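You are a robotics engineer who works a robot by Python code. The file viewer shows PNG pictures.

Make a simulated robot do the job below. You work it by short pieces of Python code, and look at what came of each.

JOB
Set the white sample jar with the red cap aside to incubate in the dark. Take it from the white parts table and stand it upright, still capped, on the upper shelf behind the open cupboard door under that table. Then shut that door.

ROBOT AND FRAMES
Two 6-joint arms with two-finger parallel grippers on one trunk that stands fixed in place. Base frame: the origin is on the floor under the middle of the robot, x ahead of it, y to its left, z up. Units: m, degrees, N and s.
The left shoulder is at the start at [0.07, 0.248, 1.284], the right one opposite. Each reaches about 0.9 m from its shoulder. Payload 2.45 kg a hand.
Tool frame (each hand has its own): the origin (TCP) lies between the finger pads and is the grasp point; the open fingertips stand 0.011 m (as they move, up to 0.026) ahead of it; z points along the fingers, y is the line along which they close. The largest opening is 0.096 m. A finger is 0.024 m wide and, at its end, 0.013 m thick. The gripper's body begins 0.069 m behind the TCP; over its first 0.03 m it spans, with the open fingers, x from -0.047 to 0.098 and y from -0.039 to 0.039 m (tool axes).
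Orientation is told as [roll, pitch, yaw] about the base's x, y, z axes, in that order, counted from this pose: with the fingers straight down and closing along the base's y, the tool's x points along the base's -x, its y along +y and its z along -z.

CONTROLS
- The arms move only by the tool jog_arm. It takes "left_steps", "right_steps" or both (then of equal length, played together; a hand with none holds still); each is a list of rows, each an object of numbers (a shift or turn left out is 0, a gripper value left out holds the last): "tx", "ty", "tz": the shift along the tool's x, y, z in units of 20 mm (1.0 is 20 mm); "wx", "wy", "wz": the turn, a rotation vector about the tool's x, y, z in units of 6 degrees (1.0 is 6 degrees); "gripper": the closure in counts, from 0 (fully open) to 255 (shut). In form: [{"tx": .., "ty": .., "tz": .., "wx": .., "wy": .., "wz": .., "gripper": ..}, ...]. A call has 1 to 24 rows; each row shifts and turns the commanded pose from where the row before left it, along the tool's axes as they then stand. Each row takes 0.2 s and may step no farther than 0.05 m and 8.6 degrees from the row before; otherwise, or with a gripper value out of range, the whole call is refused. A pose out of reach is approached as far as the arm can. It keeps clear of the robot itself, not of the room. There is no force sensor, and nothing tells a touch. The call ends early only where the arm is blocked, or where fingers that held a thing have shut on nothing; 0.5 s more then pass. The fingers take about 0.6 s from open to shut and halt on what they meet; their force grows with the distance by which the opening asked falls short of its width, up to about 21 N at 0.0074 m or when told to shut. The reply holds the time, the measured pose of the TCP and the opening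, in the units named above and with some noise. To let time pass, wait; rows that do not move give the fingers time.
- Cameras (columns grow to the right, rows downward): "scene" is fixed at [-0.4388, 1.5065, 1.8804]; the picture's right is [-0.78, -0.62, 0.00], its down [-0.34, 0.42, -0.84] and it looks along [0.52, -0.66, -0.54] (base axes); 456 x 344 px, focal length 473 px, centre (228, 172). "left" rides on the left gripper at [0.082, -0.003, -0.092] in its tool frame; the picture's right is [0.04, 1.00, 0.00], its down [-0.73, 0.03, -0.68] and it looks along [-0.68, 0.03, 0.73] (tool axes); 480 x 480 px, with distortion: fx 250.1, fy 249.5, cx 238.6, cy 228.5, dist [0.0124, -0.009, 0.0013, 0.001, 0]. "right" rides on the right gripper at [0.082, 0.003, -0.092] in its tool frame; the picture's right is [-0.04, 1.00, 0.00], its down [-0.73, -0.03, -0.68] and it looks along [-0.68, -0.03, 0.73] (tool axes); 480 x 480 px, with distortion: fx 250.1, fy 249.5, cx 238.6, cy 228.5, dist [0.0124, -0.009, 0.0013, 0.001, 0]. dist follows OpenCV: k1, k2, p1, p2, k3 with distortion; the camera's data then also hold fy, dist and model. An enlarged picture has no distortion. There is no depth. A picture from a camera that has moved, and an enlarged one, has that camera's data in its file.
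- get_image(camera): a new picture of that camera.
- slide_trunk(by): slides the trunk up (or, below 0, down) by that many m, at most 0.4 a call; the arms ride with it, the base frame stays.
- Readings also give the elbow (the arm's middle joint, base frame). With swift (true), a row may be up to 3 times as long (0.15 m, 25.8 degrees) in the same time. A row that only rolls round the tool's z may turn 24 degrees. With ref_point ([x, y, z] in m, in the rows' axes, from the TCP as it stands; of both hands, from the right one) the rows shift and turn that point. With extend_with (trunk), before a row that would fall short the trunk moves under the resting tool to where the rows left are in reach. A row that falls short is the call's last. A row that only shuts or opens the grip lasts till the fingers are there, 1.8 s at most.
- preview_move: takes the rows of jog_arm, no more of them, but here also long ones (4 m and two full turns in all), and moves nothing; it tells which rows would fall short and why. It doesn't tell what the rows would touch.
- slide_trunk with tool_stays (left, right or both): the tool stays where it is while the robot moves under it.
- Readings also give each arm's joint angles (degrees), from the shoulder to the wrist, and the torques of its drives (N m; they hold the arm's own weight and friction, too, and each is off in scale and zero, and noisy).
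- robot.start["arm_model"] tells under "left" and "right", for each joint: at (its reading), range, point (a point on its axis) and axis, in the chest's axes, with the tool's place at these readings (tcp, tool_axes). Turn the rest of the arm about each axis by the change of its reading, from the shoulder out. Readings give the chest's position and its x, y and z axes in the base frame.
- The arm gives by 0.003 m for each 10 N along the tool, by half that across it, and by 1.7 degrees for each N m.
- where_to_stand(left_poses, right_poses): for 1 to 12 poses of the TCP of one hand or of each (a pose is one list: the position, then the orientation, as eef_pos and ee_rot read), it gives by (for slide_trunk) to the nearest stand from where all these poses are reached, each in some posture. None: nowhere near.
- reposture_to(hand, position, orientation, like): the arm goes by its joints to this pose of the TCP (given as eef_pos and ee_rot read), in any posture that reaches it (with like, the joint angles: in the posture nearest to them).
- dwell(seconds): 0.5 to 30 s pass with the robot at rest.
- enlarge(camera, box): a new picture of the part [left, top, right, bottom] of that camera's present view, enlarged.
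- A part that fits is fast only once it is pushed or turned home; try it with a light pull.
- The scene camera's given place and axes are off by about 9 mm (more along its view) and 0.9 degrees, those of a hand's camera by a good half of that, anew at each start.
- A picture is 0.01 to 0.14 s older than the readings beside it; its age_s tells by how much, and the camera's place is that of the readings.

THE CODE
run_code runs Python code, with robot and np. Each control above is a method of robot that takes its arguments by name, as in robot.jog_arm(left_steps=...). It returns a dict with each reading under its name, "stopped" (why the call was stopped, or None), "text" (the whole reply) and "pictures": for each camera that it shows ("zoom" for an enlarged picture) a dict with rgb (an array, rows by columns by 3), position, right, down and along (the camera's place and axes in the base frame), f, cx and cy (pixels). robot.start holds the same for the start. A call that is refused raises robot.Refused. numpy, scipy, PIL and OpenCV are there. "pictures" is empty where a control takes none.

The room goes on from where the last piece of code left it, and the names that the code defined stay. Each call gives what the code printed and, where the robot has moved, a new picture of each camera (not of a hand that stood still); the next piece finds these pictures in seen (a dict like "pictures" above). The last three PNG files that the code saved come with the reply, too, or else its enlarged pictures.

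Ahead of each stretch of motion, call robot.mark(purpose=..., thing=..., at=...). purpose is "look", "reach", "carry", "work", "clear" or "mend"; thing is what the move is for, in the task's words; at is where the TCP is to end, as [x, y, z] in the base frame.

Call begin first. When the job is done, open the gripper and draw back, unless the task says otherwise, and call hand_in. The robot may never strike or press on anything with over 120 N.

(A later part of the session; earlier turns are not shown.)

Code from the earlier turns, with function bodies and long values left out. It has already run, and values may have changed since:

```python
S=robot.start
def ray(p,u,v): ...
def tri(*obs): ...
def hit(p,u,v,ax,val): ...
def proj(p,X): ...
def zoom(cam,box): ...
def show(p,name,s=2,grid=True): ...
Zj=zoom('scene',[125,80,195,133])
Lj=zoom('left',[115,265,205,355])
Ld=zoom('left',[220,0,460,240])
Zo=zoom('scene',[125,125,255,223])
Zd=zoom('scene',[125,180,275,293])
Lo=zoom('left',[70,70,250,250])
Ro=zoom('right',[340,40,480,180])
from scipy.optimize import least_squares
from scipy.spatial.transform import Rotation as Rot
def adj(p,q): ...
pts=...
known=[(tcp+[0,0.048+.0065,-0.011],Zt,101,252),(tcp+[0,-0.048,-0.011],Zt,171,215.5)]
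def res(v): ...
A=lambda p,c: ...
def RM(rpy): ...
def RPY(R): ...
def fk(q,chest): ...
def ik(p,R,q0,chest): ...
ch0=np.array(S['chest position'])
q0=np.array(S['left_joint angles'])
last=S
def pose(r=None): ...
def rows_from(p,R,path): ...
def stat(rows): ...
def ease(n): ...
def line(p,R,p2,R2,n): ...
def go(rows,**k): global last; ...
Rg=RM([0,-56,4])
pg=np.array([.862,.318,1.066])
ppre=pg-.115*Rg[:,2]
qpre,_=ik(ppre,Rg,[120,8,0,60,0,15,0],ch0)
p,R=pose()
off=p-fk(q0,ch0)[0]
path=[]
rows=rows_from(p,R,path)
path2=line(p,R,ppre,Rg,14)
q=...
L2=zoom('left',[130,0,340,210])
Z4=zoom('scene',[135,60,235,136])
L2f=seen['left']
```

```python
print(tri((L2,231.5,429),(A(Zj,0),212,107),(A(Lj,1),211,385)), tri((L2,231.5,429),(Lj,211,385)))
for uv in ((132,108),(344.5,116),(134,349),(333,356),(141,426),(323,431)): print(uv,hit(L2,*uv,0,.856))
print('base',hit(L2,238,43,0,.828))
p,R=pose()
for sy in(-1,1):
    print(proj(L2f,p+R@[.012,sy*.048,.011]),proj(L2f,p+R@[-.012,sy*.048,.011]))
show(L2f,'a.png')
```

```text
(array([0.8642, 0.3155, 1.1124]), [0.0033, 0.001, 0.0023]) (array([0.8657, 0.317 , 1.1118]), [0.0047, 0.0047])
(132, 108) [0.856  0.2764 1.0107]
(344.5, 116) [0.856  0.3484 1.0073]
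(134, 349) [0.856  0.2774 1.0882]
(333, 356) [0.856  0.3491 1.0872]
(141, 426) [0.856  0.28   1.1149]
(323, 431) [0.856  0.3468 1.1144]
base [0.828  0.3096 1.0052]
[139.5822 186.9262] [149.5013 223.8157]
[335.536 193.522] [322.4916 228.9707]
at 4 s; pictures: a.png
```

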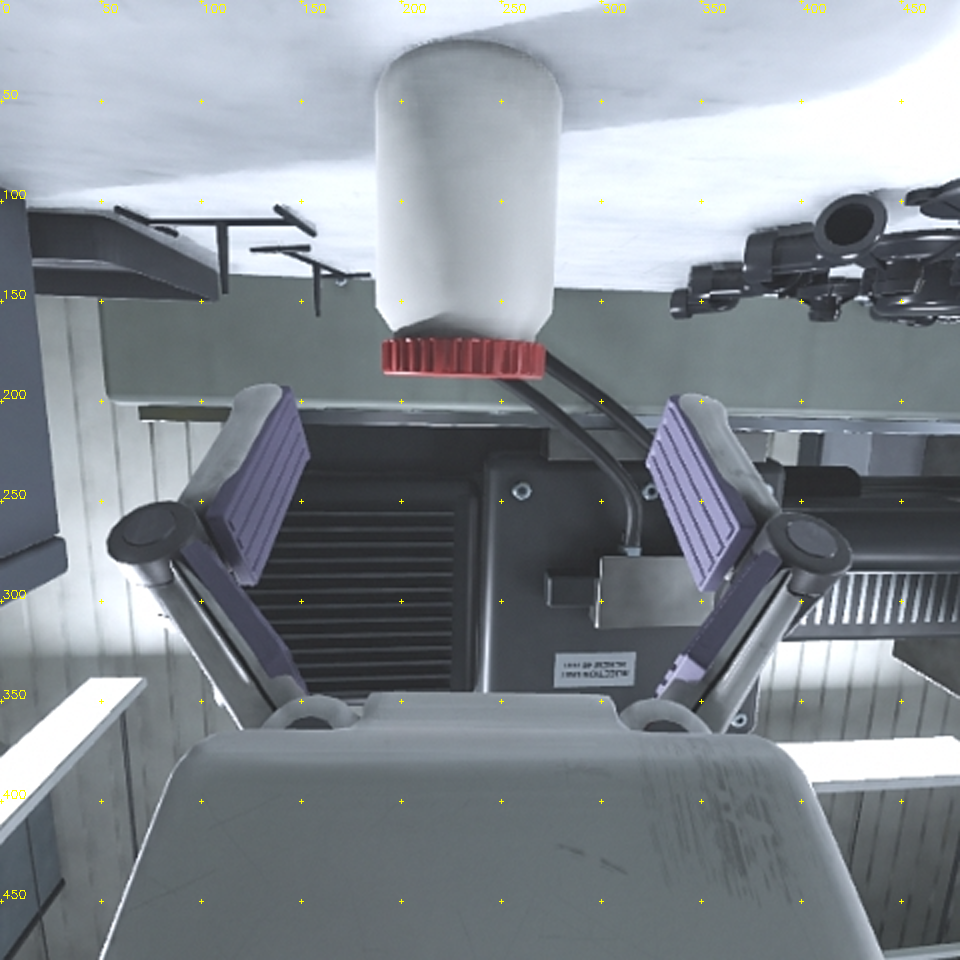

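```python
pg=np.array([.864,.3125,1.065])
robot.mark(purpose='reach',thing='white sample jar with the red cap',at=pg.tolist())
p,R=pose()
path=line(p,R,pg,Rg,8)+[(pg,Rg),(pg,Rg,255)]
rows=rows_from(p,R,path);print(stat(rows));go(rows)
Z5=zoom('scene',[135,70,215,130]);show(Z5,'a.png')
```

```text
(10, np.float64(0.022824091367424994), np.float64(0.04130078970540035))
time: 7.2
left_eef_pos: [0.8638, 0.312, 1.0641]
left_ee_rot: [0.3, -56.0, 3.9]
left_width: 0.0739
left_joint angles: [107.7, 5.3, 0.0, 59.5, 2.8, 8.2, -4.6]
left_joint torques: [26.7, 1.52, 1.08, -7.54, -0.04, 0.87, -0.01]
left_elbow: [0.4374, 0.2832, 1.3663]
right_eef_pos: [0.5646, -0.2482, 1.1897]
right_ee_rot: [-0.1, 0.1, 0.0]
right_width: 0.0959
right_joint angles: [146.5, 0.0, 0.0, 97.8, -0.1, -48.5, 0.0]
right_joint torques: [17.7, 0.51, 1.63, -5.0, 0.16, 0.15, -0.17]
right_elbow: [0.3024, -0.2483, 1.5809]
left joints allow a turn about the tool's z of: [170.0, -180.0]
trunk travel left (down, up): [-0.768, 0.072]
chest position: [0.0062, 0.0003, 1.2839]
chest axes: [[1.0, 0.0, -0.0046], [0.0, 1.0, -0.0001], [0.0046, 0.0001, 1.0]]
at 7 s; pictures: scene, left, a.png
```

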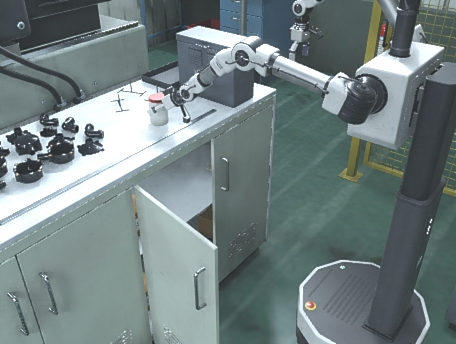

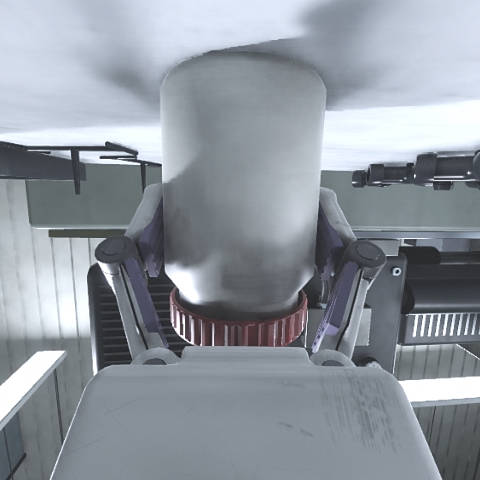

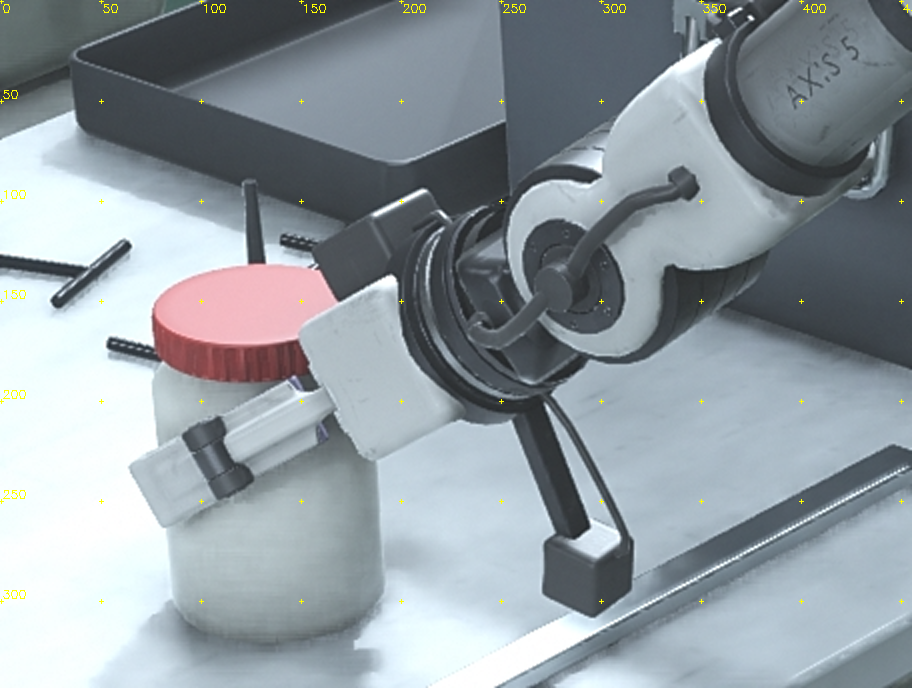

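```python
Lgrip=seen['left'];pgrip,Rgrip=pose()
from scipy.interpolate import BSpline
def curve(ctrl,n,k=None):
    ctrl=np.array(ctrl,float);m=len(ctrl);k=k or min(2,m-1)
    t=np.r_[np.zeros(k),np.linspace(0,1,m-k+1),np.ones(k)]
    C=BSpline(t,ctrl,k)(np.linspace(0,1,600));L=np.r_[0,np.cumsum(np.linalg.norm(np.diff(C[:,:3],axis=0),axis=1))]
    return np.array([[np.interp(s*L[-1],L,C[:,j]) for j in range(C.shape[1])] for s in ease(n)])
p,R=pose()
pb=np.array([.585,.31,1.10])
C=curve([p,p+[0,0,.04],[.80,.31,1.104],pb],14)
rows=rows_from(p,R,[(c,R) for c in C]);print(C,stat(rows))
pv=robot.preview_move(left_steps=rows)['text'];print(pv)
robot.mark(purpose='carry',thing='white sample jar with the red cap',at=[.83,.325,.622])
if 'every row' in pv: go(rows)
```

```text
[[0.8637 0.312  1.0679]
 [0.8624 0.312  1.0791]
 [0.8547 0.3117 1.0954]
 [0.8329 0.311  1.104 ]
 [0.8039 0.3106 1.1038]
 [0.7717 0.3103 1.1033]
 [0.7377 0.3102 1.1027]
 [0.7037 0.3101 1.1022]
 [0.6714 0.31   1.1016]
 [0.6425 0.31   1.1011]
 [0.6183 0.31   1.1006]
 [0.6001 0.31   1.1003]
 [0.5888 0.31   1.1001]
 [0.585  0.31   1.1   ]] (14, np.float64(0.033982039281084626), np.float64(0.0))
every row is in reach
time: 10.4
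left_eef_pos: [0.5836, 0.3116, 1.0998]
left_ee_rot: [0.3, -55.9, 4.1]
left_width: 0.0739
left_joint angles: [135.3, 14.5, 0.0, 130.5, 1.1, 51.9, -12.7]
left_joint torques: [18.9, -2.66, 0.28, -3.07, -0.33, 1.51, -0.08]
left_elbow: [0.346, 0.3439, 1.5211]
right_eef_pos: [0.5649, -0.2476, 1.1897]
right_ee_rot: [-0.1, 0.1, 0.0]
right_width: 0.0959
right_joint angles: [146.4, 0.0, 0.0, 97.6, -0.1, -48.6, 0.0]
right_joint torques: [18.27, -0.47, 1.33, -4.58, 0.09, 0.2, -0.08]
right_elbow: [0.3043, -0.2452, 1.5802]
left joints allow a turn about the tool's z of: [160.0, -180.0]
trunk travel left (down, up): [-0.768, 0.072]
chest position: [0.0057, 0.001, 1.2839]
chest axes: [[1.0, 0.0, -0.0042], [0.0, 1.0, -0.0007], [0.0042, 0.0007, 1.0]]
at 10 s; pictures: scene, left
```

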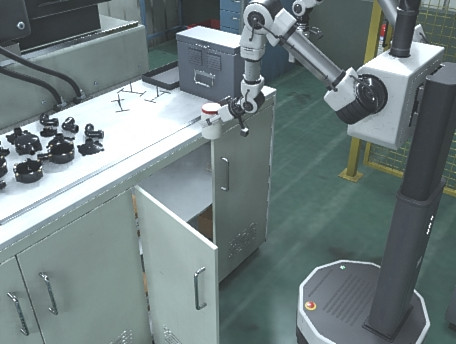

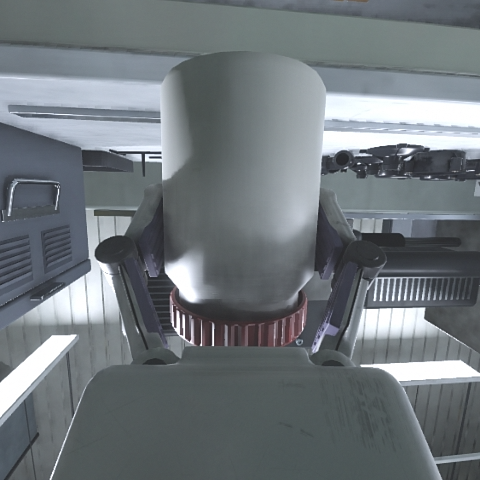

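```python
Lback=seen['left']
last=robot.slide_trunk(by=-.4);print(last['text'])
```

```text
time: 15.7
left_eef_pos: [0.584, 0.3121, 0.6995]
left_ee_rot: [0.3, -55.9, 4.2]
left_width: 0.0739
left_joint angles: [135.3, 14.6, 0.0, 130.3, 1.1, 51.7, -12.7]
left_joint torques: [19.56, -2.16, 0.45, -3.33, -0.25, 1.38, -0.11]
left_elbow: [0.3481, 0.3435, 1.1207]
right_eef_pos: [0.5636, -0.2473, 0.7907]
right_ee_rot: [-0.1, 0.1, 0.0]
right_width: 0.0959
right_joint angles: [146.3, 0.0, 0.0, 97.3, 0.0, -48.9, 0.0]
right_joint torques: [18.13, -0.54, 1.57, -4.42, 0.17, 0.24, -0.18]
right_elbow: [0.3044, -0.2477, 1.1821]
trunk travel left (down, up): [-0.368, 0.472]
chest position: [0.0045, -0.0003, 0.884]
chest axes: [[1.0, 0.0, -0.0043], [0.0, 1.0, -0.0005], [0.0043, 0.0005, 1.0]]
at 16 s; pictures: scene, right, left
```

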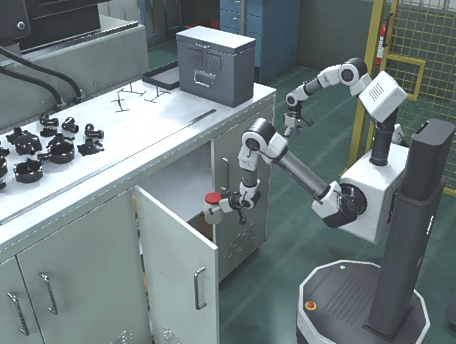

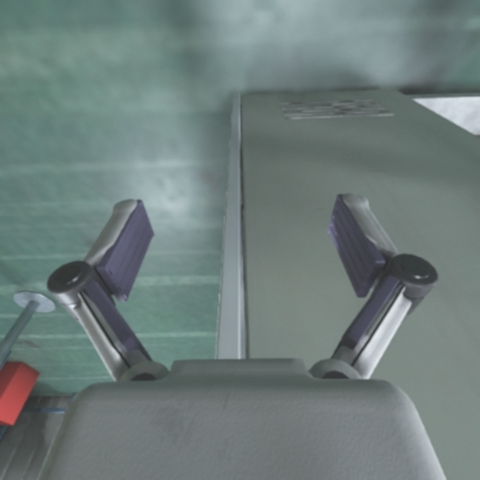

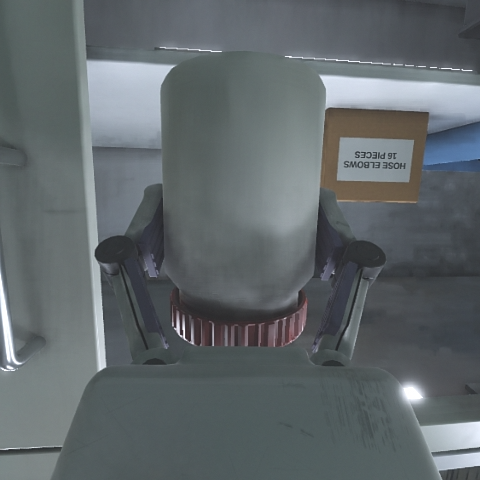

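```python
L3f=seen['left']
L3=zoom('left',[300,40,480,220]);show(L3,'a.png')
L4=zoom('left',[0,20,180,200]);show(L4,'b.png')
```

```text
at 16 s; pictures: a.png, b.png
```

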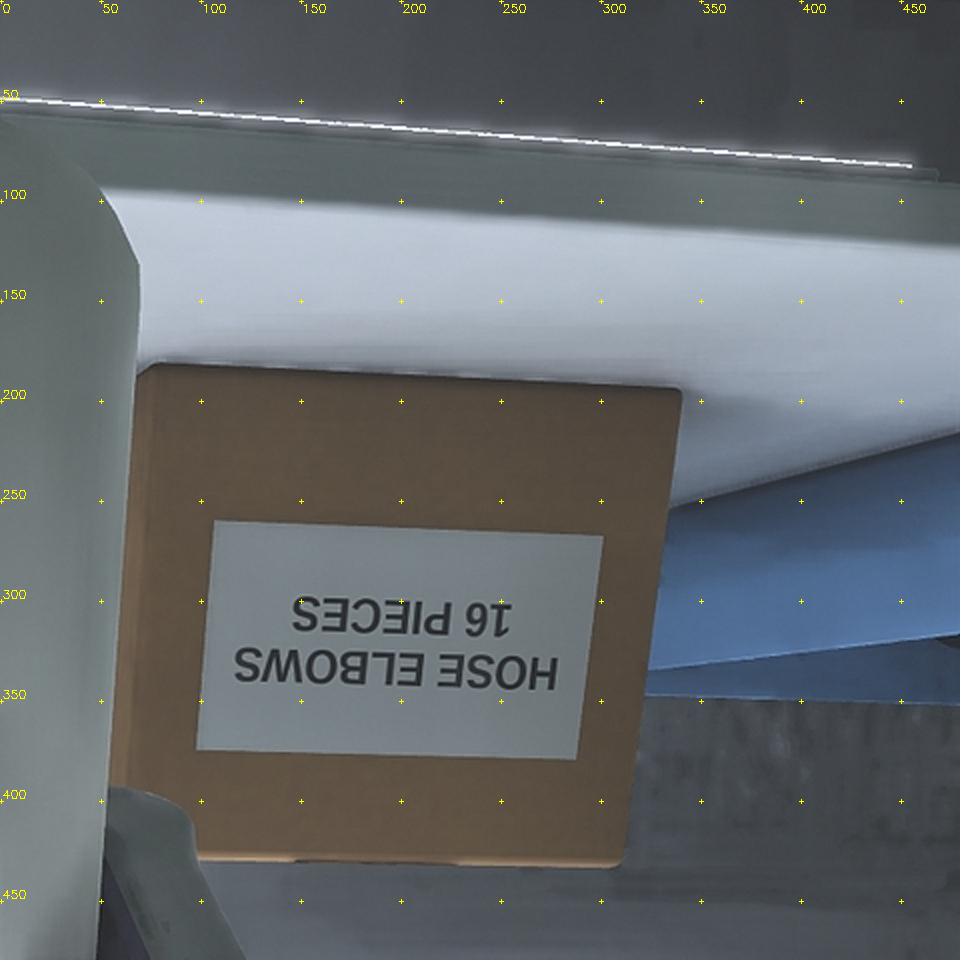

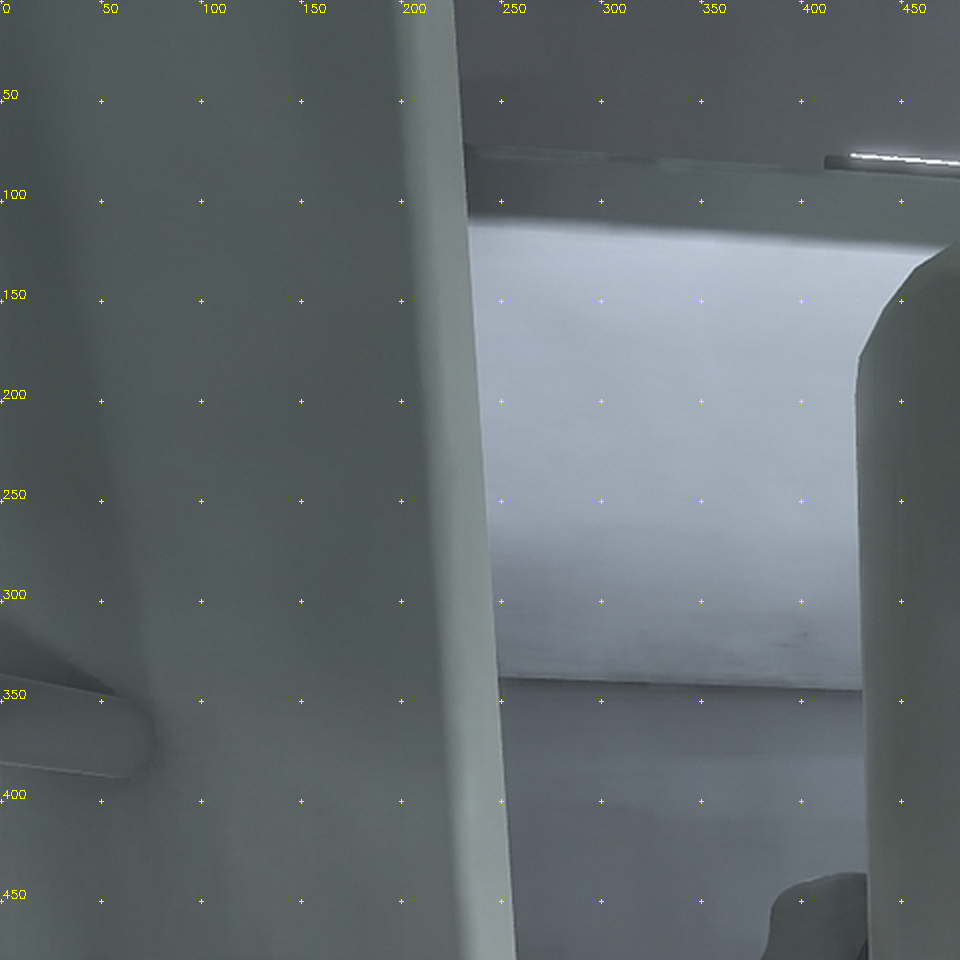

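```python
def adjc(p,q):
    B=np.array([p['right'],p['down'],p['along']]).T;n=dict(p)
    n['position']=p['position']+B@q[:3];B2=B@Rot.from_rotvec(q[3:]).as_matrix()
    n['right'],n['down'],n['along']=B2.T
    return n
pts2={k:list(v) for k,v in pts.items()}
pts2['cap'].append((1,L2,231.5,429))
pts2['hl'].append((1,L4,62,368))
pts2['c1']=[(1,L3,77,180.5),(1,Ld,22,351.5),(1,Lo,427,281)]
pts2['c2']=[(1,L3,341,194),(1,Ld,107.5,352.5)]
pts2['l1']=[(1,L3,107,259.5),(1,Ld,34,362)]
pts2['l2']=[(1,L3,301,267.5),(1,Ld,97.5,362.5)]
pts2['l3']=[(1,L3,288,379),(1,Ld,101,383)]
pts2['l4']=[(1,L3,98,374),(1,Ld,32.5,382)]
names2=list(pts2)
X0=np.array([tri(*[o[1:] for o in pts2[n]])[0] for n in names2])
p2,R2=np.array([0.7658,0.311,1.1327]),RM([-0.1,-56.1,3.9])
shelf_obs=[(0,Zo,305,273.5),(0,Zo,213,341),(1,Lo,195,210),(1,Lo,478,218),(2,Ro,340,255),(1,L3,60,94),(1,L3,470,122.5),(1,L4,240,108),(1,L4,460,123.5)]
def res2(v):
    q=v[:18].reshape(3,6);xs,zs,fz,fx=v[18:22];X=dict(zip(names2,v[22:].reshape(-1,3)));r=[]
    for n in names2:
        for c,p,u,w in pts2[n]: r+=list((proj(adjc(p,q[c]),X[n])-[u,w])/(3 if p is L4 else 1.5))
    for P,p,u,w in known: r+=list((proj(adjc(p,q[0]),P)-[u,w])/3)
    for t,uv in (([fx,-.048,fz],(145,193)),([-fx,-.048,fz],(155,226)),([fx,.048,fz],(336,198)),([-fx,.048,fz],(323,230))):
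        r+=list((proj(adjc(L2f,q[1]),p2+R2@t)-uv)/1.5)
    r+=[(fz-.011)/.001,(fx-.011)/.001]
    for c,p,u,w in shelf_obs:
        o,d=ray(adjc(p,q[c]),u,w);n=np.array([d[2],-d[0]]);n/=np.linalg.norm(n);e=np.array([xs-o[0],zs-o[2]]);r.append(n@e/(.001+.001*np.linalg.norm(e)))
    for c,s in enumerate((1,.55,.55)):
        r+=list(q[c,:3]/(.006*s))+list(q[c,3:]/(np.radians(.55)*s))
    r+=[(X['ht'][0]-X['hl'][0])/.002,(X['ht'][1]-X['hl'][1])/.002,(X['dtr'][2]-X['dtl'][2])/.002,(X['hinge'][2]-X['dtl'][2])/.002,(X['dbr'][2]-X['dbl'][2])/.003,
        (X['dtl'][0]-X['dbl'][0])/.002,(X['dtl'][1]-X['dbl'][1])/.002,(X['dtr'][0]-X['dbr'][0])/.002,(X['dtr'][1]-X['dbr'][1])/.002,(X['b1'][2]-X['tc'][2])/.002,(X['b2'][2]-X['tc'][2])/.002,
        (X['c1'][2]-zs)/.001,(X['c2'][2]-zs)/.001]
    return np.array(r)
sol=least_squares(res2,np.r_[np.zeros(18),.728,.555,.011,.011,X0.ravel()])
Q2=sol.x[:18].reshape(3,6);print(sol.cost,Q2[:,:3].round(4),np.degrees(Q2[:,3:]).round(2),sol.x[18:22])
X2=dict(zip(names2,sol.x[22:].reshape(-1,3)))
for n in names2: print(n,X2[n].round(4))
B=lambda p,c:adjc(p,Q2[c])
for x in (.826,.829,.832): print('jar base',hit(B(L2,1),238,43,0,x),hit(B(Lgrip,1),245,51,0,x))
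```

```text
25.865270627871087 [[-0.0009  0.0049  0.0079]
 [-0.0008 -0.0018 -0.0057]
 [-0.0007 -0.0013 -0.0007]] [[ 0.14  0.11  0.09]
 [-0.19 -0.29  0.66]
 [ 0.48  0.08 -0.27]] [0.7244 0.5634 0.0107 0.0115]
ht [0.6801 0.1423 0.8193]
hl [0.6803 0.1423 0.658 ]
tc [ 0.6757 -0.2702  0.9998]
dtr [ 0.6792 -0.2474  0.9289]
dtl [0.6808 0.1896 0.9284]
dbr [ 0.6795 -0.2482  0.0818]
dbl [0.6813 0.1895 0.0838]
cap [0.8632 0.3125 1.1119]
b1 [0.7066 0.0204 1.0005]
b2 [ 0.7073 -0.1241  1.0001]
hinge [0.6786 0.6222 0.9279]
c1 [0.8144 0.4553 0.5641]
c2 [0.8137 0.6059 0.5641]
l1 [0.811  0.4741 0.6043]
l2 [0.8076 0.5829 0.6052]
l3 [0.8082 0.5835 0.665 ]
l4 [0.8098 0.4732 0.6646]
jar base [0.826  0.3092 1.0014] [0.826  0.3083 1.001 ]
jar base [0.829  0.3093 0.9996] [0.829  0.3086 0.9995]
jar base [0.832  0.3095 0.9978] [0.832  0.3089 0.998 ]
at 16 s; pictures: none, as the robot has not moved
```

```python
p,R=pose()
ph=np.array([.825,.32,.641])
robot.mark(purpose='carry',thing='white sample jar with the red cap',at=[.825,.32,.627])
C=curve([p,[.70,.316,.67],[.82,.32,.662],ph],14)
Rs=[x[1] for x in line(p,R,ph,Rgrip,14)]
rows=rows_from(p,R,list(zip(C,Rs)));print(C,stat(rows))
pv=robot.preview_move(left_steps=rows)['text'];print(pv)
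if 'every row' in pv:
    go(rows)
    Z6=zoom('scene',[130,150,230,226]);show(Z6,'a.png')
```

```text
[[0.5871 0.3122 0.6987]
 [0.5961 0.3125 0.6964]
 [0.6107 0.313  0.6929]
 [0.6302 0.3137 0.6882]
 [0.6536 0.3144 0.683 ]
 [0.6797 0.3153 0.6776]
 [0.7074 0.3162 0.6725]
 [0.7352 0.3172 0.6684]
 [0.7618 0.3181 0.6659]
 [0.7856 0.3188 0.6631]
 [0.8049 0.3195 0.6582]
 [0.8182 0.3199 0.6512]
 [0.824  0.32   0.644 ]
 [0.825  0.32   0.641 ]] (14, np.float64(0.02812562697992688), np.float64(0.03518364489941116))
every row is in reach
time: 18.8
left_eef_pos: [0.8266, 0.3189, 0.6413]
left_ee_rot: [0.1, -56.2, 3.7]
left_width: 0.0739
left_joint angles: [109.9, 6.7, 0.0, 71.0, -2.8, 17.5, -0.6]
left_joint torques: [29.13, 0.71, 0.46, -7.43, -0.09, 1.48, -0.04]
left_elbow: [0.43, 0.2923, 0.9817]
right_eef_pos: [0.5644, -0.2475, 0.7894]
right_ee_rot: [-0.1, 0.1, 0.0]
right_width: 0.0959
right_joint angles: [146.4, 0.0, 0.0, 97.5, 0.0, -48.7, 0.0]
right_joint torques: [17.88, 0.37, 1.72, -4.79, 0.15, 0.09, -0.11]
right_elbow: [0.3044, -0.2477, 1.1821]
left joints allow a turn about the tool's z of: [170.0, -170.0]
trunk travel left (down, up): [-0.368, 0.472]
chest position: [0.0052, -0.0005, 0.883]
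chest axes: [[1.0, 0.0, -0.0051], [0.0, 1.0, -0.0005], [0.0051, 0.0005, 1.0]]
at 19 s; pictures: scene, left, a.png
```

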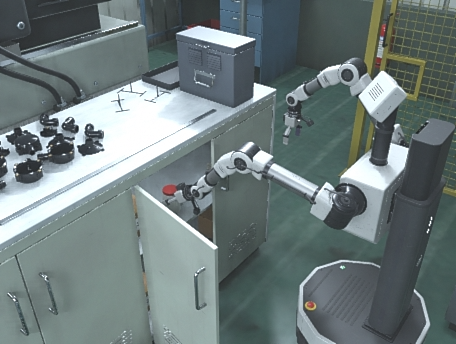

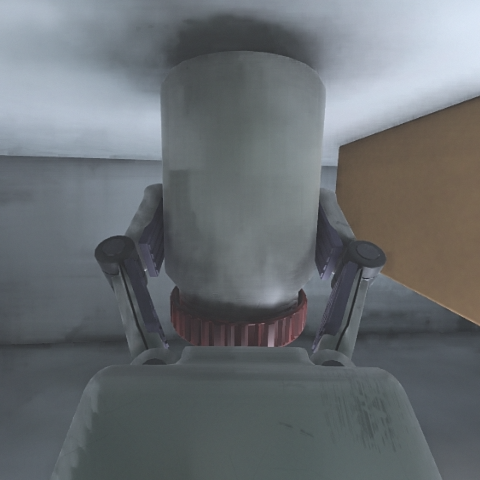

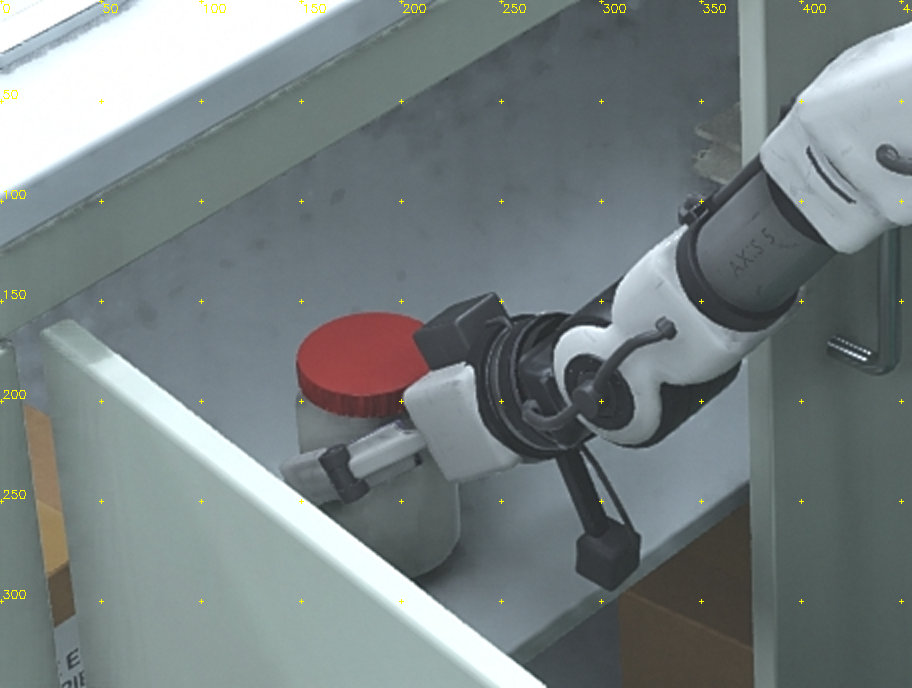

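```python
L5=seen['left']
for uv in((339,146),(410,121),(479,96)): print(hit(B(L5,1),*uv,1,.4553))
print(proj(B(Z6,0),pose()[0]+X2['cap']-pgrip),'seen (185,176.5)')
print(hit(B(Z6,0),373,241,0,.7244))
# back edge of the shelf from two heights
for x in (1.25,1.3,1.35,1.4,1.45,1.5): print(x,hit(B(L5,1),100,158,0,x),hit(B(L4,1),340,341,0,x))
```

```text
[1.0097 0.4553 0.566 ]
[0.8939 0.4553 0.5657]
[0.8412 0.4553 0.5651]
[183.4641 173.8622] seen (185,176.5)
[0.7244 0.1577 0.5612]
1.25 [1.25   0.0658 0.5647] [1.25   0.0401 0.5634]
1.3 [1.3    0.044  0.5596] [1.3    0.0238 0.556 ]
1.35 [1.35   0.0223 0.5545] [1.35   0.0076 0.5486]
1.4 [1.4    0.0005 0.5494] [ 1.4    -0.0087  0.5413]
1.45 [ 1.45   -0.0213  0.5442] [ 1.45   -0.0249  0.5339]
1.5 [ 1.5    -0.043   0.5391] [ 1.5    -0.0412  0.5265]
at 19 s; pictures: none, as the robot has not moved
```

```python
p,R=pose()
rows=rows_from(p,R,line(p,R,[p[0],p[1],.6272],R,5));go(rows);
```

```text
time: 19.9
left_eef_pos: [0.8254, 0.3197, 0.6284]
left_ee_rot: [0.3, -56.1, 3.5]
left_width: 0.0739
left_joint angles: [108.4, 6.7, 0.0, 70.0, -3.0, 18.0, -0.5]
left_joint torques: [25.06, 1.45, 0.77, -6.77, 0.03, 0.77, -0.01]
left_elbow: [0.4336, 0.2906, 0.9722]
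right_eef_pos: [0.564, -0.2478, 0.7896]
right_ee_rot: [-0.1, 0.1, 0.0]
right_width: 0.0959
right_joint angles: [146.4, 0.0, 0.0, 97.5, 0.0, -48.7, 0.0]
right_joint torques: [17.61, 0.03, 1.67, -4.78, 0.18, 0.11, -0.17]
right_elbow: [0.3044, -0.2477, 1.1821]
left joints allow a turn about the tool's z of: [170.0, -170.0]
trunk travel left (down, up): [-0.368, 0.472]
chest position: [0.0047, -0.0007, 0.8831]
chest axes: [[1.0, 0.0, -0.0046], [0.0, 1.0, -0.0002], [0.0046, 0.0002, 1.0]]
at 20 s; pictures: scene, left
```

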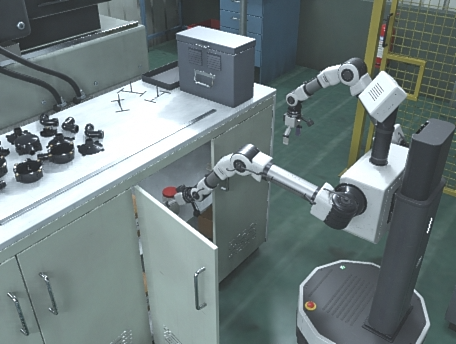

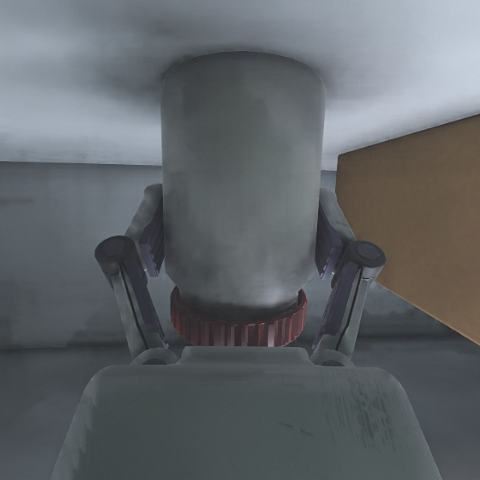

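```python
zd=.9284
print('door free top',hit(B(Zd,0),271,211,2,zd),hit(B(Zd,0),282,205.5,2,zd))
print('door hinge top',hit(B(Zo,0),33,217,2,zd),hit(B(Zo,0),43,211.5,2,zd),hit(B(Ld,1),172,423,2,zd),hit(B(Ld,1),183,423,2,zd))
print('door top edge',hit(B(Ld,1),380,0,2,zd),hit(B(Ld,1),404,0,2,zd))
H=np.array([.680,.629,0])
def un(th):
    t=np.radians(th);return np.array([-np.sin(t),-np.cos(t),0]),np.array([-np.cos(t),np.sin(t),0])
tips=np.array([[sx*.012,sy*.013,.026] for sx in(-1,1) for sy in(-1,1)])
def push_pose(th,R,r=.29,z=.885,gap=0):
    u,n=un(th);T=tips@R.T;c=T.mean(0)
    p=H+u*r+[0,0,z]-c
    d=((p+T-H)@n).min()
    return p+n*(gap-d)
ch=np.array(last['chest position'])
for dz in (0,.1,.2):
  print('trunk',dz)
  for y0,a0 in((-60,15),(-30,25)):
    q=np.array([160,45,0,70,-60,-70,0.])
    for th,z,gap in((95,.965,0),(100,.885,.03),(80,.885,0),(60,.885,0),(40,.885,0),(20,.885,0),(0,.885,0)):
        s=1-th/100;R=RM([0,-(a0+(38-a0)*s),y0*(1-s)]);pp=push_pose(th,R,z=z,gap=gap)
        q,e=ik(pp,R,q,ch+[0,0,dz]);print('  ',th,pp,q.round(0),round(e,2),fk(q,ch+[0,0,dz])[2][3])
    print()
```

```text
door free top [0.2478 0.706  0.9284] [0.2445 0.6933 0.9284]
door hinge top [0.6769 0.6301 0.9284] [0.6763 0.6171 0.9284] [0.6791 0.6168 0.9284] [0.6788 0.6283 0.9284]
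door top edge [0.3526 0.6732 0.9284] [0.3522 0.6876 0.9284]
trunk 0
   95 [0.3887 0.6774 0.99  ] [ 177.   56.    0.   56.  -43. -104.  -82.] 0.0 [0.112  0.5588 1.0897]
   100 [0.3992 0.7317 0.9101] [167.  62.   0.  48. -45. -99. -94.] 0.0 [0.1409 0.5763 1.0509]
   80 [0.3857 0.6013 0.9095] [ 208.   81.    0.   89.  -66. -105.  -43.] 0.0 [0.0691 0.6169 0.951 ]
   60 [0.4126 0.5035 0.9087] [205.  76.   0. 106. -61. -87. -18.] 0.0 [0.0594 0.61   0.9809]
   40 [0.4717 0.4207 0.9078] [185.  51.   0. 114. -48. -52.  -7.] 0.0 [0.0793 0.5371 1.1228]
   20 [0.5558 0.3635 0.9067] [170.  29.   0. 111. -31. -29.  -2.] 0.0 [0.1598 0.4257 1.2026]
   0 [0.6545 0.339  0.9055] [156.  15.   0.  98. -20. -21.   5.] 0.0 [0.2453 0.3417 1.2035]

   95 [0.3826 0.6758 0.9884] [198.  66.   0.  69. -55. -97. -44.] 0.0 [0.0546 0.59   1.0367]
   100 [0.3929 0.7301 0.9086] [195.  75.   0.  63. -62. -96. -53.] 0.0 [0.0755 0.6087 0.9859]
   80 [0.3805 0.6    0.908 ] [ 222.   90.    0.   92.  -77. -111.  -16.] 2.78 [0.0936 0.6217 0.904 ]
   60 [0.4082 0.5022 0.9075] [220.  90.   0. 113. -77. -99.   9.] 1.21 [0.0942 0.6217 0.9033]
   40 [0.4683 0.4194 0.9069] [189.  53.   0. 120. -61. -49.  16.] 0.0 [0.0652 0.5455 1.1123]
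   20 [0.554  0.3624 0.9062] [171.  27.   0. 114. -40. -25.  13.] 0.0 [0.1553 0.4194 1.2073]
   0 [0.6545 0.339  0.9055] [156.  15.   0.  98. -20. -21.   5.] 0.0 [0.2453 0.3417 1.2035]

trunk 0.1
   95 [0.3887 0.6774 0.99  ] [ 189.   72.    0.   71.  -60. -100.  -72.] 0.0 [0.0825 0.6031 1.1035]
   100 [0.3992 0.7317 0.9101] [174.  74.   0.  61. -58. -92. -87.] 0.0 [0.1122 0.6064 1.0858]
   80 [0.3857 0.6013 0.9095] [ 203.   90.    0.   89.  -75. -106.  -44.] 3.34 [0.099  0.6217 0.9955]
   60 [0.4126 0.5035 0.9087] [202.  90.   0. 110. -76. -93. -13.] 2.69 [0.0991 0.6217 0.9952]
   40 [0.4717 0.4207 0.9078] [ 217.  115.    0.  122.  -96. -106.   13.] 0.0 [0.1909 0.5861 0.874 ]
   20 [0.5558 0.3635 0.9067] [ 228.  147.    0.  118. -130. -125.   13.] 0.0 [0.3256 0.4521 0.7973]
   0 [0.6545 0.339  0.9055] [ 233.  164.    0.  104. -162. -119.    5.] 0.0 [0.3785 0.352  0.7935]

   95 [0.3826 0.6758 0.9884] [ 218.   90.    0.   76.  -81. -111.  -37.] 1.8 [0.0948 0.6217 1.0026]
   100 [0.3929 0.7301 0.9086] [ 204.   90.    0.   63.  -79. -101.  -53.] 1.99 [0.0988 0.6217 0.9959]
   80 [0.3805 0.6    0.908 ] [ 205.   90.    0.   91.  -78. -102.  -20.] 6.69 [0.0987 0.6217 0.9963]
   60 [0.4082 0.5022 0.9075] [204.  90.   0. 117. -83. -91.  10.] 4.71 [0.0989 0.6217 0.9959]
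   40 [0.4683 0.4194 0.9069] [185.  70.   0. 128. -87. -53.  30.] 0.0 [0.0901 0.5992 1.1138]
   20 [0.554  0.3624 0.9062] [161.  32.   0. 121. -82. -15.  51.] 0.0 [0.2045 0.4454 1.274 ]
   0 [0.6545 0.339  0.9055] [148.  16.   0. 104. -49.  -7.  33.] 0.0 [0.2898 0.3521 1.2712]

trunk 0.2
   95 [0.3887 0.6774 0.99  ] [ 200.   90.    0.   75.  -79. -106.  -68.] 1.36 [0.0997 0.6217 1.0938]
   100 [0.3992 0.7317 0.9101] [178.  86.   0.  65. -71. -89. -85.] 0.0 [0.1022 0.6209 1.1071]
   80 [0.3857 0.6013 0.9095] [185.  90.   0.  88. -74. -92. -50.] 5.01 [0.1014 0.6217 1.0859]
   60 [0.4126 0.5035 0.9087] [184.  90.   0. 111. -81. -79. -16.] 4.27 [0.1014 0.6217 1.0858]
   40 [0.4717 0.4207 0.9078] [ 192.  106.    0.  125. -101.  -81.   11.] 0.0 [0.1225 0.6076 0.9903]
   20 [0.5558 0.3635 0.9067] [ 212.  145.    0.  120. -134. -111.   11.] 0.0 [0.2592 0.4619 0.8386]
   0 [0.6545 0.339  0.9055] [ 220.  163.    0.  106. -162. -107.    5.] 0.0 [0.3266 0.3551 0.829 ]

   95 [0.3826 0.6758 0.9884] [ 200.   90.    0.   72.  -77. -101.  -44.] 5.08 [0.0996 0.6217 1.0941]
   100 [0.3929 0.7301 0.9086] [183.  90.   0.  60. -69. -87. -61.] 3.38 [0.1014 0.6217 1.0851]
   80 [0.3805 0.6    0.908 ] [185.  90.   0.  90. -77. -87. -26.] 8.47 [0.1014 0.6217 1.086 ]
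   60 [0.4082 0.5022 0.9075] [184.  90.   0. 119. -92. -77.  11.] 6.29 [0.1014 0.6217 1.0858]
   40 [0.4683 0.4194 0.9069] [ 183.   95.    0.  130. -108.  -66.   31.] 0.0 [0.1029 0.6204 1.0541]
   20 [0.554  0.3624 0.9062] [ 211.  146.    0.  123. -140. -111.   16.] 0.0 [0.2566 0.4545 0.8303]
   0 [0.6545 0.339  0.9055] [ 220.  163.    0.  106. -162. -107.    5.] 0.0 [0.3266 0.3551 0.829 ]
at 20 s; pictures: none, as the robot has not moved
```

```python
def RO(a,yaw,side):
    # tilt a toward heading yaw, side lean (negative: fingers lean to the right of the heading)
    return RM([side,-a,yaw])
def door_pose(th,gap=0,z=.89):
    s=np.clip(1-th/100,0,1)
    R=RO(14+(40-14)*s**1.3,-85*(1-s)-3*s,-16*s)
    return push_pose(th,R,r=.20+.07*s**1.5,z=z,gap=gap),R
for dz in (.1,.15,.2,.28):
    print('trunk',dz)
    q=np.array([150,55,0,50,-60,-70,-90.])
    for th,z,gap in((100,.96,0),(100,.89,.03),(100,.89,0),(90,.89,0),(80,.89,0),(70,.89,0),(60,.89,0),(50,.89,0),(40,.89,0),(30,.89,0),(20,.89,0),(10,.89,0),(0,.89,0)):
        pp,R=door_pose(th,gap,z)
        q,e=ik(pp,R,q,ch+[0,0,dz]);print('  ',th,pp,q.round(0),round(e,2),fk(q,ch+[0,0,dz])[2][3])
```

```text
trunk 0.1
   100 [0.485  0.6844 0.9852] [ 142.   50.    0.   39.  -25.  -98. -121.] 0.0 [0.2427 0.5335 1.1561]
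   100 [0.4902 0.7139 0.9152] [ 131.   52.    0.   33.  -20.  -94. -127.] 0.0 [0.2642 0.5433 1.1109]
   100 [0.485  0.6844 0.9152] [ 143.   54.    0.   49.  -28.  -88. -119.] 0.0 [0.229  0.5501 1.1399]
   90 [0.4769 0.65   0.9151] [ 152.   56.    0.   62.  -34.  -84. -103.] 0.0 [0.1957 0.5591 1.1519]
   80 [0.4731 0.6142 0.9148] [158.  58.   0.  72. -36. -81. -88.] 0.0 [0.1716 0.5663 1.1547]
   70 [0.4745 0.5774 0.9144] [163.  60.   0.  80. -37. -77. -75.] 0.0 [0.1556 0.5706 1.1551]
   60 [0.4817 0.5401 0.914 ] [165.  60.   0.  86. -36. -71. -63.] 0.0 [0.148  0.5711 1.1578]
   50 [0.4953 0.5033 0.9134] [166.  58.   0.  92. -34. -64. -53.] 0.0 [0.1491 0.5661 1.1664]
   40 [0.5153 0.4681 0.9128] [164.  55.   0.  96. -29. -54. -46.] 0.0 [0.1595 0.554  1.1817]
   30 [0.5408 0.4363 0.912 ] [161.  50.   0.  99. -23. -44. -41.] 0.0 [0.1777 0.535  1.2005]
   20 [0.5724 0.408  0.9112] [157.  44.   0. 101. -13. -34. -39.] 0.0 [0.204  0.5079 1.2194]
   10 [0.6098 0.3845 0.9102] [152.  37.   0. 101.   1. -24. -43.] 0.0 [0.2361 0.4743 1.2336]
   0 [0.6522 0.367  0.9091] [147.  31.   0.  98.  22. -18. -53.] 0.0 [0.2706 0.4375 1.2392]
trunk 0.15
   100 [0.485  0.6844 0.9852] [ 143.   53.    0.   47.  -28.  -91. -119.] 0.0 [0.2312 0.546  1.1957]
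   100 [0.4902 0.7139 0.9152] [ 130.   54.    0.   39.  -20.  -87. -127.] 0.0 [0.2592 0.551  1.1496]
   100 [0.485  0.6844 0.9152] [ 140.   56.    0.   53.  -28.  -82. -119.] 0.0 [0.2288 0.5582 1.1735]
   90 [0.4769 0.65   0.9151] [ 149.   59.    0.   65.  -35.  -78. -103.] 0.0 [0.1974 0.5678 1.1832]
   80 [0.4731 0.6142 0.9148] [155.  61.   0.  74. -38. -75. -88.] 0.0 [0.1741 0.5756 1.1842]
   70 [0.4745 0.5774 0.9144] [160.  63.   0.  82. -40. -72. -75.] 0.0 [0.159  0.5805 1.1831]
   60 [0.4817 0.5401 0.914 ] [162.  63.   0.  89. -39. -66. -63.] 0.0 [0.1527 0.5813 1.1849]
   50 [0.4953 0.5033 0.9134] [162.  62.   0.  94. -37. -58. -53.] 0.0 [0.1561 0.5762 1.1939]
   40 [0.5153 0.4681 0.9128] [160.  58.   0.  98. -32. -49. -46.] 0.0 [0.1697 0.5637 1.2105]
   30 [0.5408 0.4363 0.912 ] [156.  52.   0. 101. -25. -38. -42.] 0.0 [0.1919 0.5437 1.2303]
   20 [0.5724 0.408  0.9112] [152.  46.   0. 103. -12. -27. -44.] 0.0 [0.222  0.5152 1.2496]
   10 [0.6098 0.3845 0.9102] [147.  38.   0. 102.   9. -19. -53.] 0.0 [0.2569 0.4798 1.263 ]
   0 [0.6522 0.367  0.9091] [142.  31.   0.  99.  40. -14. -73.] 0.0 [0.2926 0.4412 1.2672]
trunk 0.2
   100 [0.485  0.6844 0.9852] [ 141.   55.    0.   52.  -29.  -84. -119.] 0.0 [0.2281 0.5554 1.2303]
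   100 [0.4902 0.7139 0.9152] [ 125.   55.    0.   42.  -18.  -81. -128.] 0.0 [0.2624 0.5552 1.1818]
   100 [0.485  0.6844 0.9152] [ 135.   57.    0.   55.  -27.  -76. -120.] 0.0 [0.235  0.5626 1.2051]
   90 [0.4769 0.65   0.9151] [ 144.   60.    0.   67.  -34.  -72. -104.] 0.0 [0.2051 0.5726 1.2151]
   80 [0.4731 0.6142 0.9148] [150.  63.   0.  76. -38. -69. -90.] 0.0 [0.1824 0.5806 1.2162]
   70 [0.4745 0.5774 0.9144] [154.  65.   0.  83. -40. -66. -76.] 0.0 [0.1678 0.5857 1.2149]
   60 [0.4817 0.5401 0.914 ] [156.  65.   0.  90. -40. -60. -65.] 0.0 [0.1625 0.5864 1.2168]
   50 [0.4953 0.5033 0.9134] [156.  63.   0.  95. -38. -52. -55.] 0.0 [0.1682 0.581  1.2261]
   40 [0.5153 0.4681 0.9128] [153.  59.   0.  99. -32. -43. -49.] 0.0 [0.1851 0.5679 1.2427]
   30 [0.5408 0.4363 0.912 ] [150.  53.   0. 102. -23. -32. -47.] 0.0 [0.2109 0.547  1.2618]
   20 [0.5724 0.408  0.9112] [145.  46.   0. 103.  -6. -22. -52.] 0.0 [0.2442 0.5174 1.2792]
   10 [0.6098 0.3845 0.9102] [141.  39.   0. 102.  25. -15. -71.] 0.0 [0.2808 0.4809 1.2901]
   0 [0.6522 0.367  0.9091] [ 136.   31.    0.  100.   66.  -13. -100.] 0.0 [0.3166 0.4415 1.2917]
trunk 0.28
   100 [0.485  0.6844 0.9852] [ 134.   58.    0.   55.  -26.  -74. -121.] 0.0 [0.237  0.563  1.2812]
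   100 [0.4902 0.7139 0.9152] [ 114.   55.    0.   41.  -10.  -74. -132.] 0.0 [0.2794 0.5543 1.222 ]
   100 [0.485  0.6844 0.9152] [ 124.   57.    0.   55.  -19.  -67. -125.] 0.0 [0.2574 0.5616 1.2504]
   90 [0.4769 0.65   0.9151] [ 132.   60.    0.   66.  -27.  -63. -110.] 0.0 [0.2311 0.5714 1.2658]
   80 [0.4731 0.6142 0.9148] [138.  62.   0.  75. -32. -59. -96.] 0.0 [0.2106 0.5789 1.2716]
   70 [0.4745 0.5774 0.9144] [142.  64.   0.  83. -35. -55. -83.] 0.0 [0.1977 0.5832 1.274 ]
   60 [0.4817 0.5401 0.914 ] [143.  64.   0.  89. -34. -49. -73.] 0.0 [0.1947 0.583  1.2779]
   50 [0.4953 0.5033 0.9134] [143.  62.   0.  94. -31. -41. -65.] 0.0 [0.2036 0.5766 1.2865]
   40 [0.5153 0.4681 0.9128] [140.  57.   0.  98. -23. -32. -61.] 0.0 [0.2242 0.5623 1.2993]
   30 [0.5408 0.4363 0.912 ] [137.  52.   0. 101.  -7. -23. -65.] 0.0 [0.253  0.5403 1.3124]
   20 [0.5724 0.408  0.9112] [133.  45.   0. 101.  23. -16. -83.] 0.0 [0.2876 0.51   1.3225]
   10 [0.6098 0.3845 0.9102] [ 129.   37.    0.  100.   65.  -15. -112.] 0.0 [0.3231 0.4735 1.3264]
   0 [0.6522 0.367  0.9091] [ 125.   30.    0.   97.   96.  -18. -130.] 0.0 [0.3557 0.4345 1.3224]
at 20 s; pictures: none, as the robot has not moved
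```

```python
p,R=pose();pjar=p.copy()
pr=p-.285*R[:,2]
robot.mark(purpose='clear',thing='white sample jar with the red cap',at=pr.tolist())
rows=rows_from(p,R,[(p,R,0)]+line(p,R,pr,R,12));print(pr,stat(rows))
pv=robot.preview_move(left_steps=rows)['text'];print(pv)
if 'every row' in pv:
    go(rows)
    Z7=zoom('scene',[130,150,230,226]);show(Z7,'a.png')
```

```text
[0.5894 0.3038 0.7874] (13, np.float64(0.036881713927109316), np.float64(0.0))
every row is in reach
time: 23.3
left_eef_pos: [0.5882, 0.3034, 0.7853]
left_ee_rot: [0.3, -56.1, 3.5]
left_width: 0.0959
left_joint angles: [149.4, 12.6, 0.0, 130.8, 6.1, 38.6, -15.5]
left_joint torques: [15.99, -2.51, 0.33, -4.41, -0.18, 0.81, -0.12]
left_elbow: [0.2801, 0.3306, 1.1856]
right_eef_pos: [0.5643, -0.2476, 0.7893]
right_ee_rot: [-0.1, 0.1, 0.0]
right_width: 0.0959
right_joint angles: [146.2, 0.0, 0.0, 97.2, 0.0, -48.8, 0.0]
right_joint torques: [18.9, -0.23, 1.74, -4.38, 0.19, 0.22, -0.18]
right_elbow: [0.3051, -0.2475, 1.1793]
left joints allow a turn about the tool's z of: [150.0, -180.0]
trunk travel left (down, up): [-0.368, 0.472]
chest position: [0.0036, -0.0001, 0.8826]
chest axes: [[1.0, 0.0, -0.0037], [0.0, 1.0, -0.0004], [0.0037, 0.0004, 1.0]]
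at 23 s; pictures: scene, left, a.png
```

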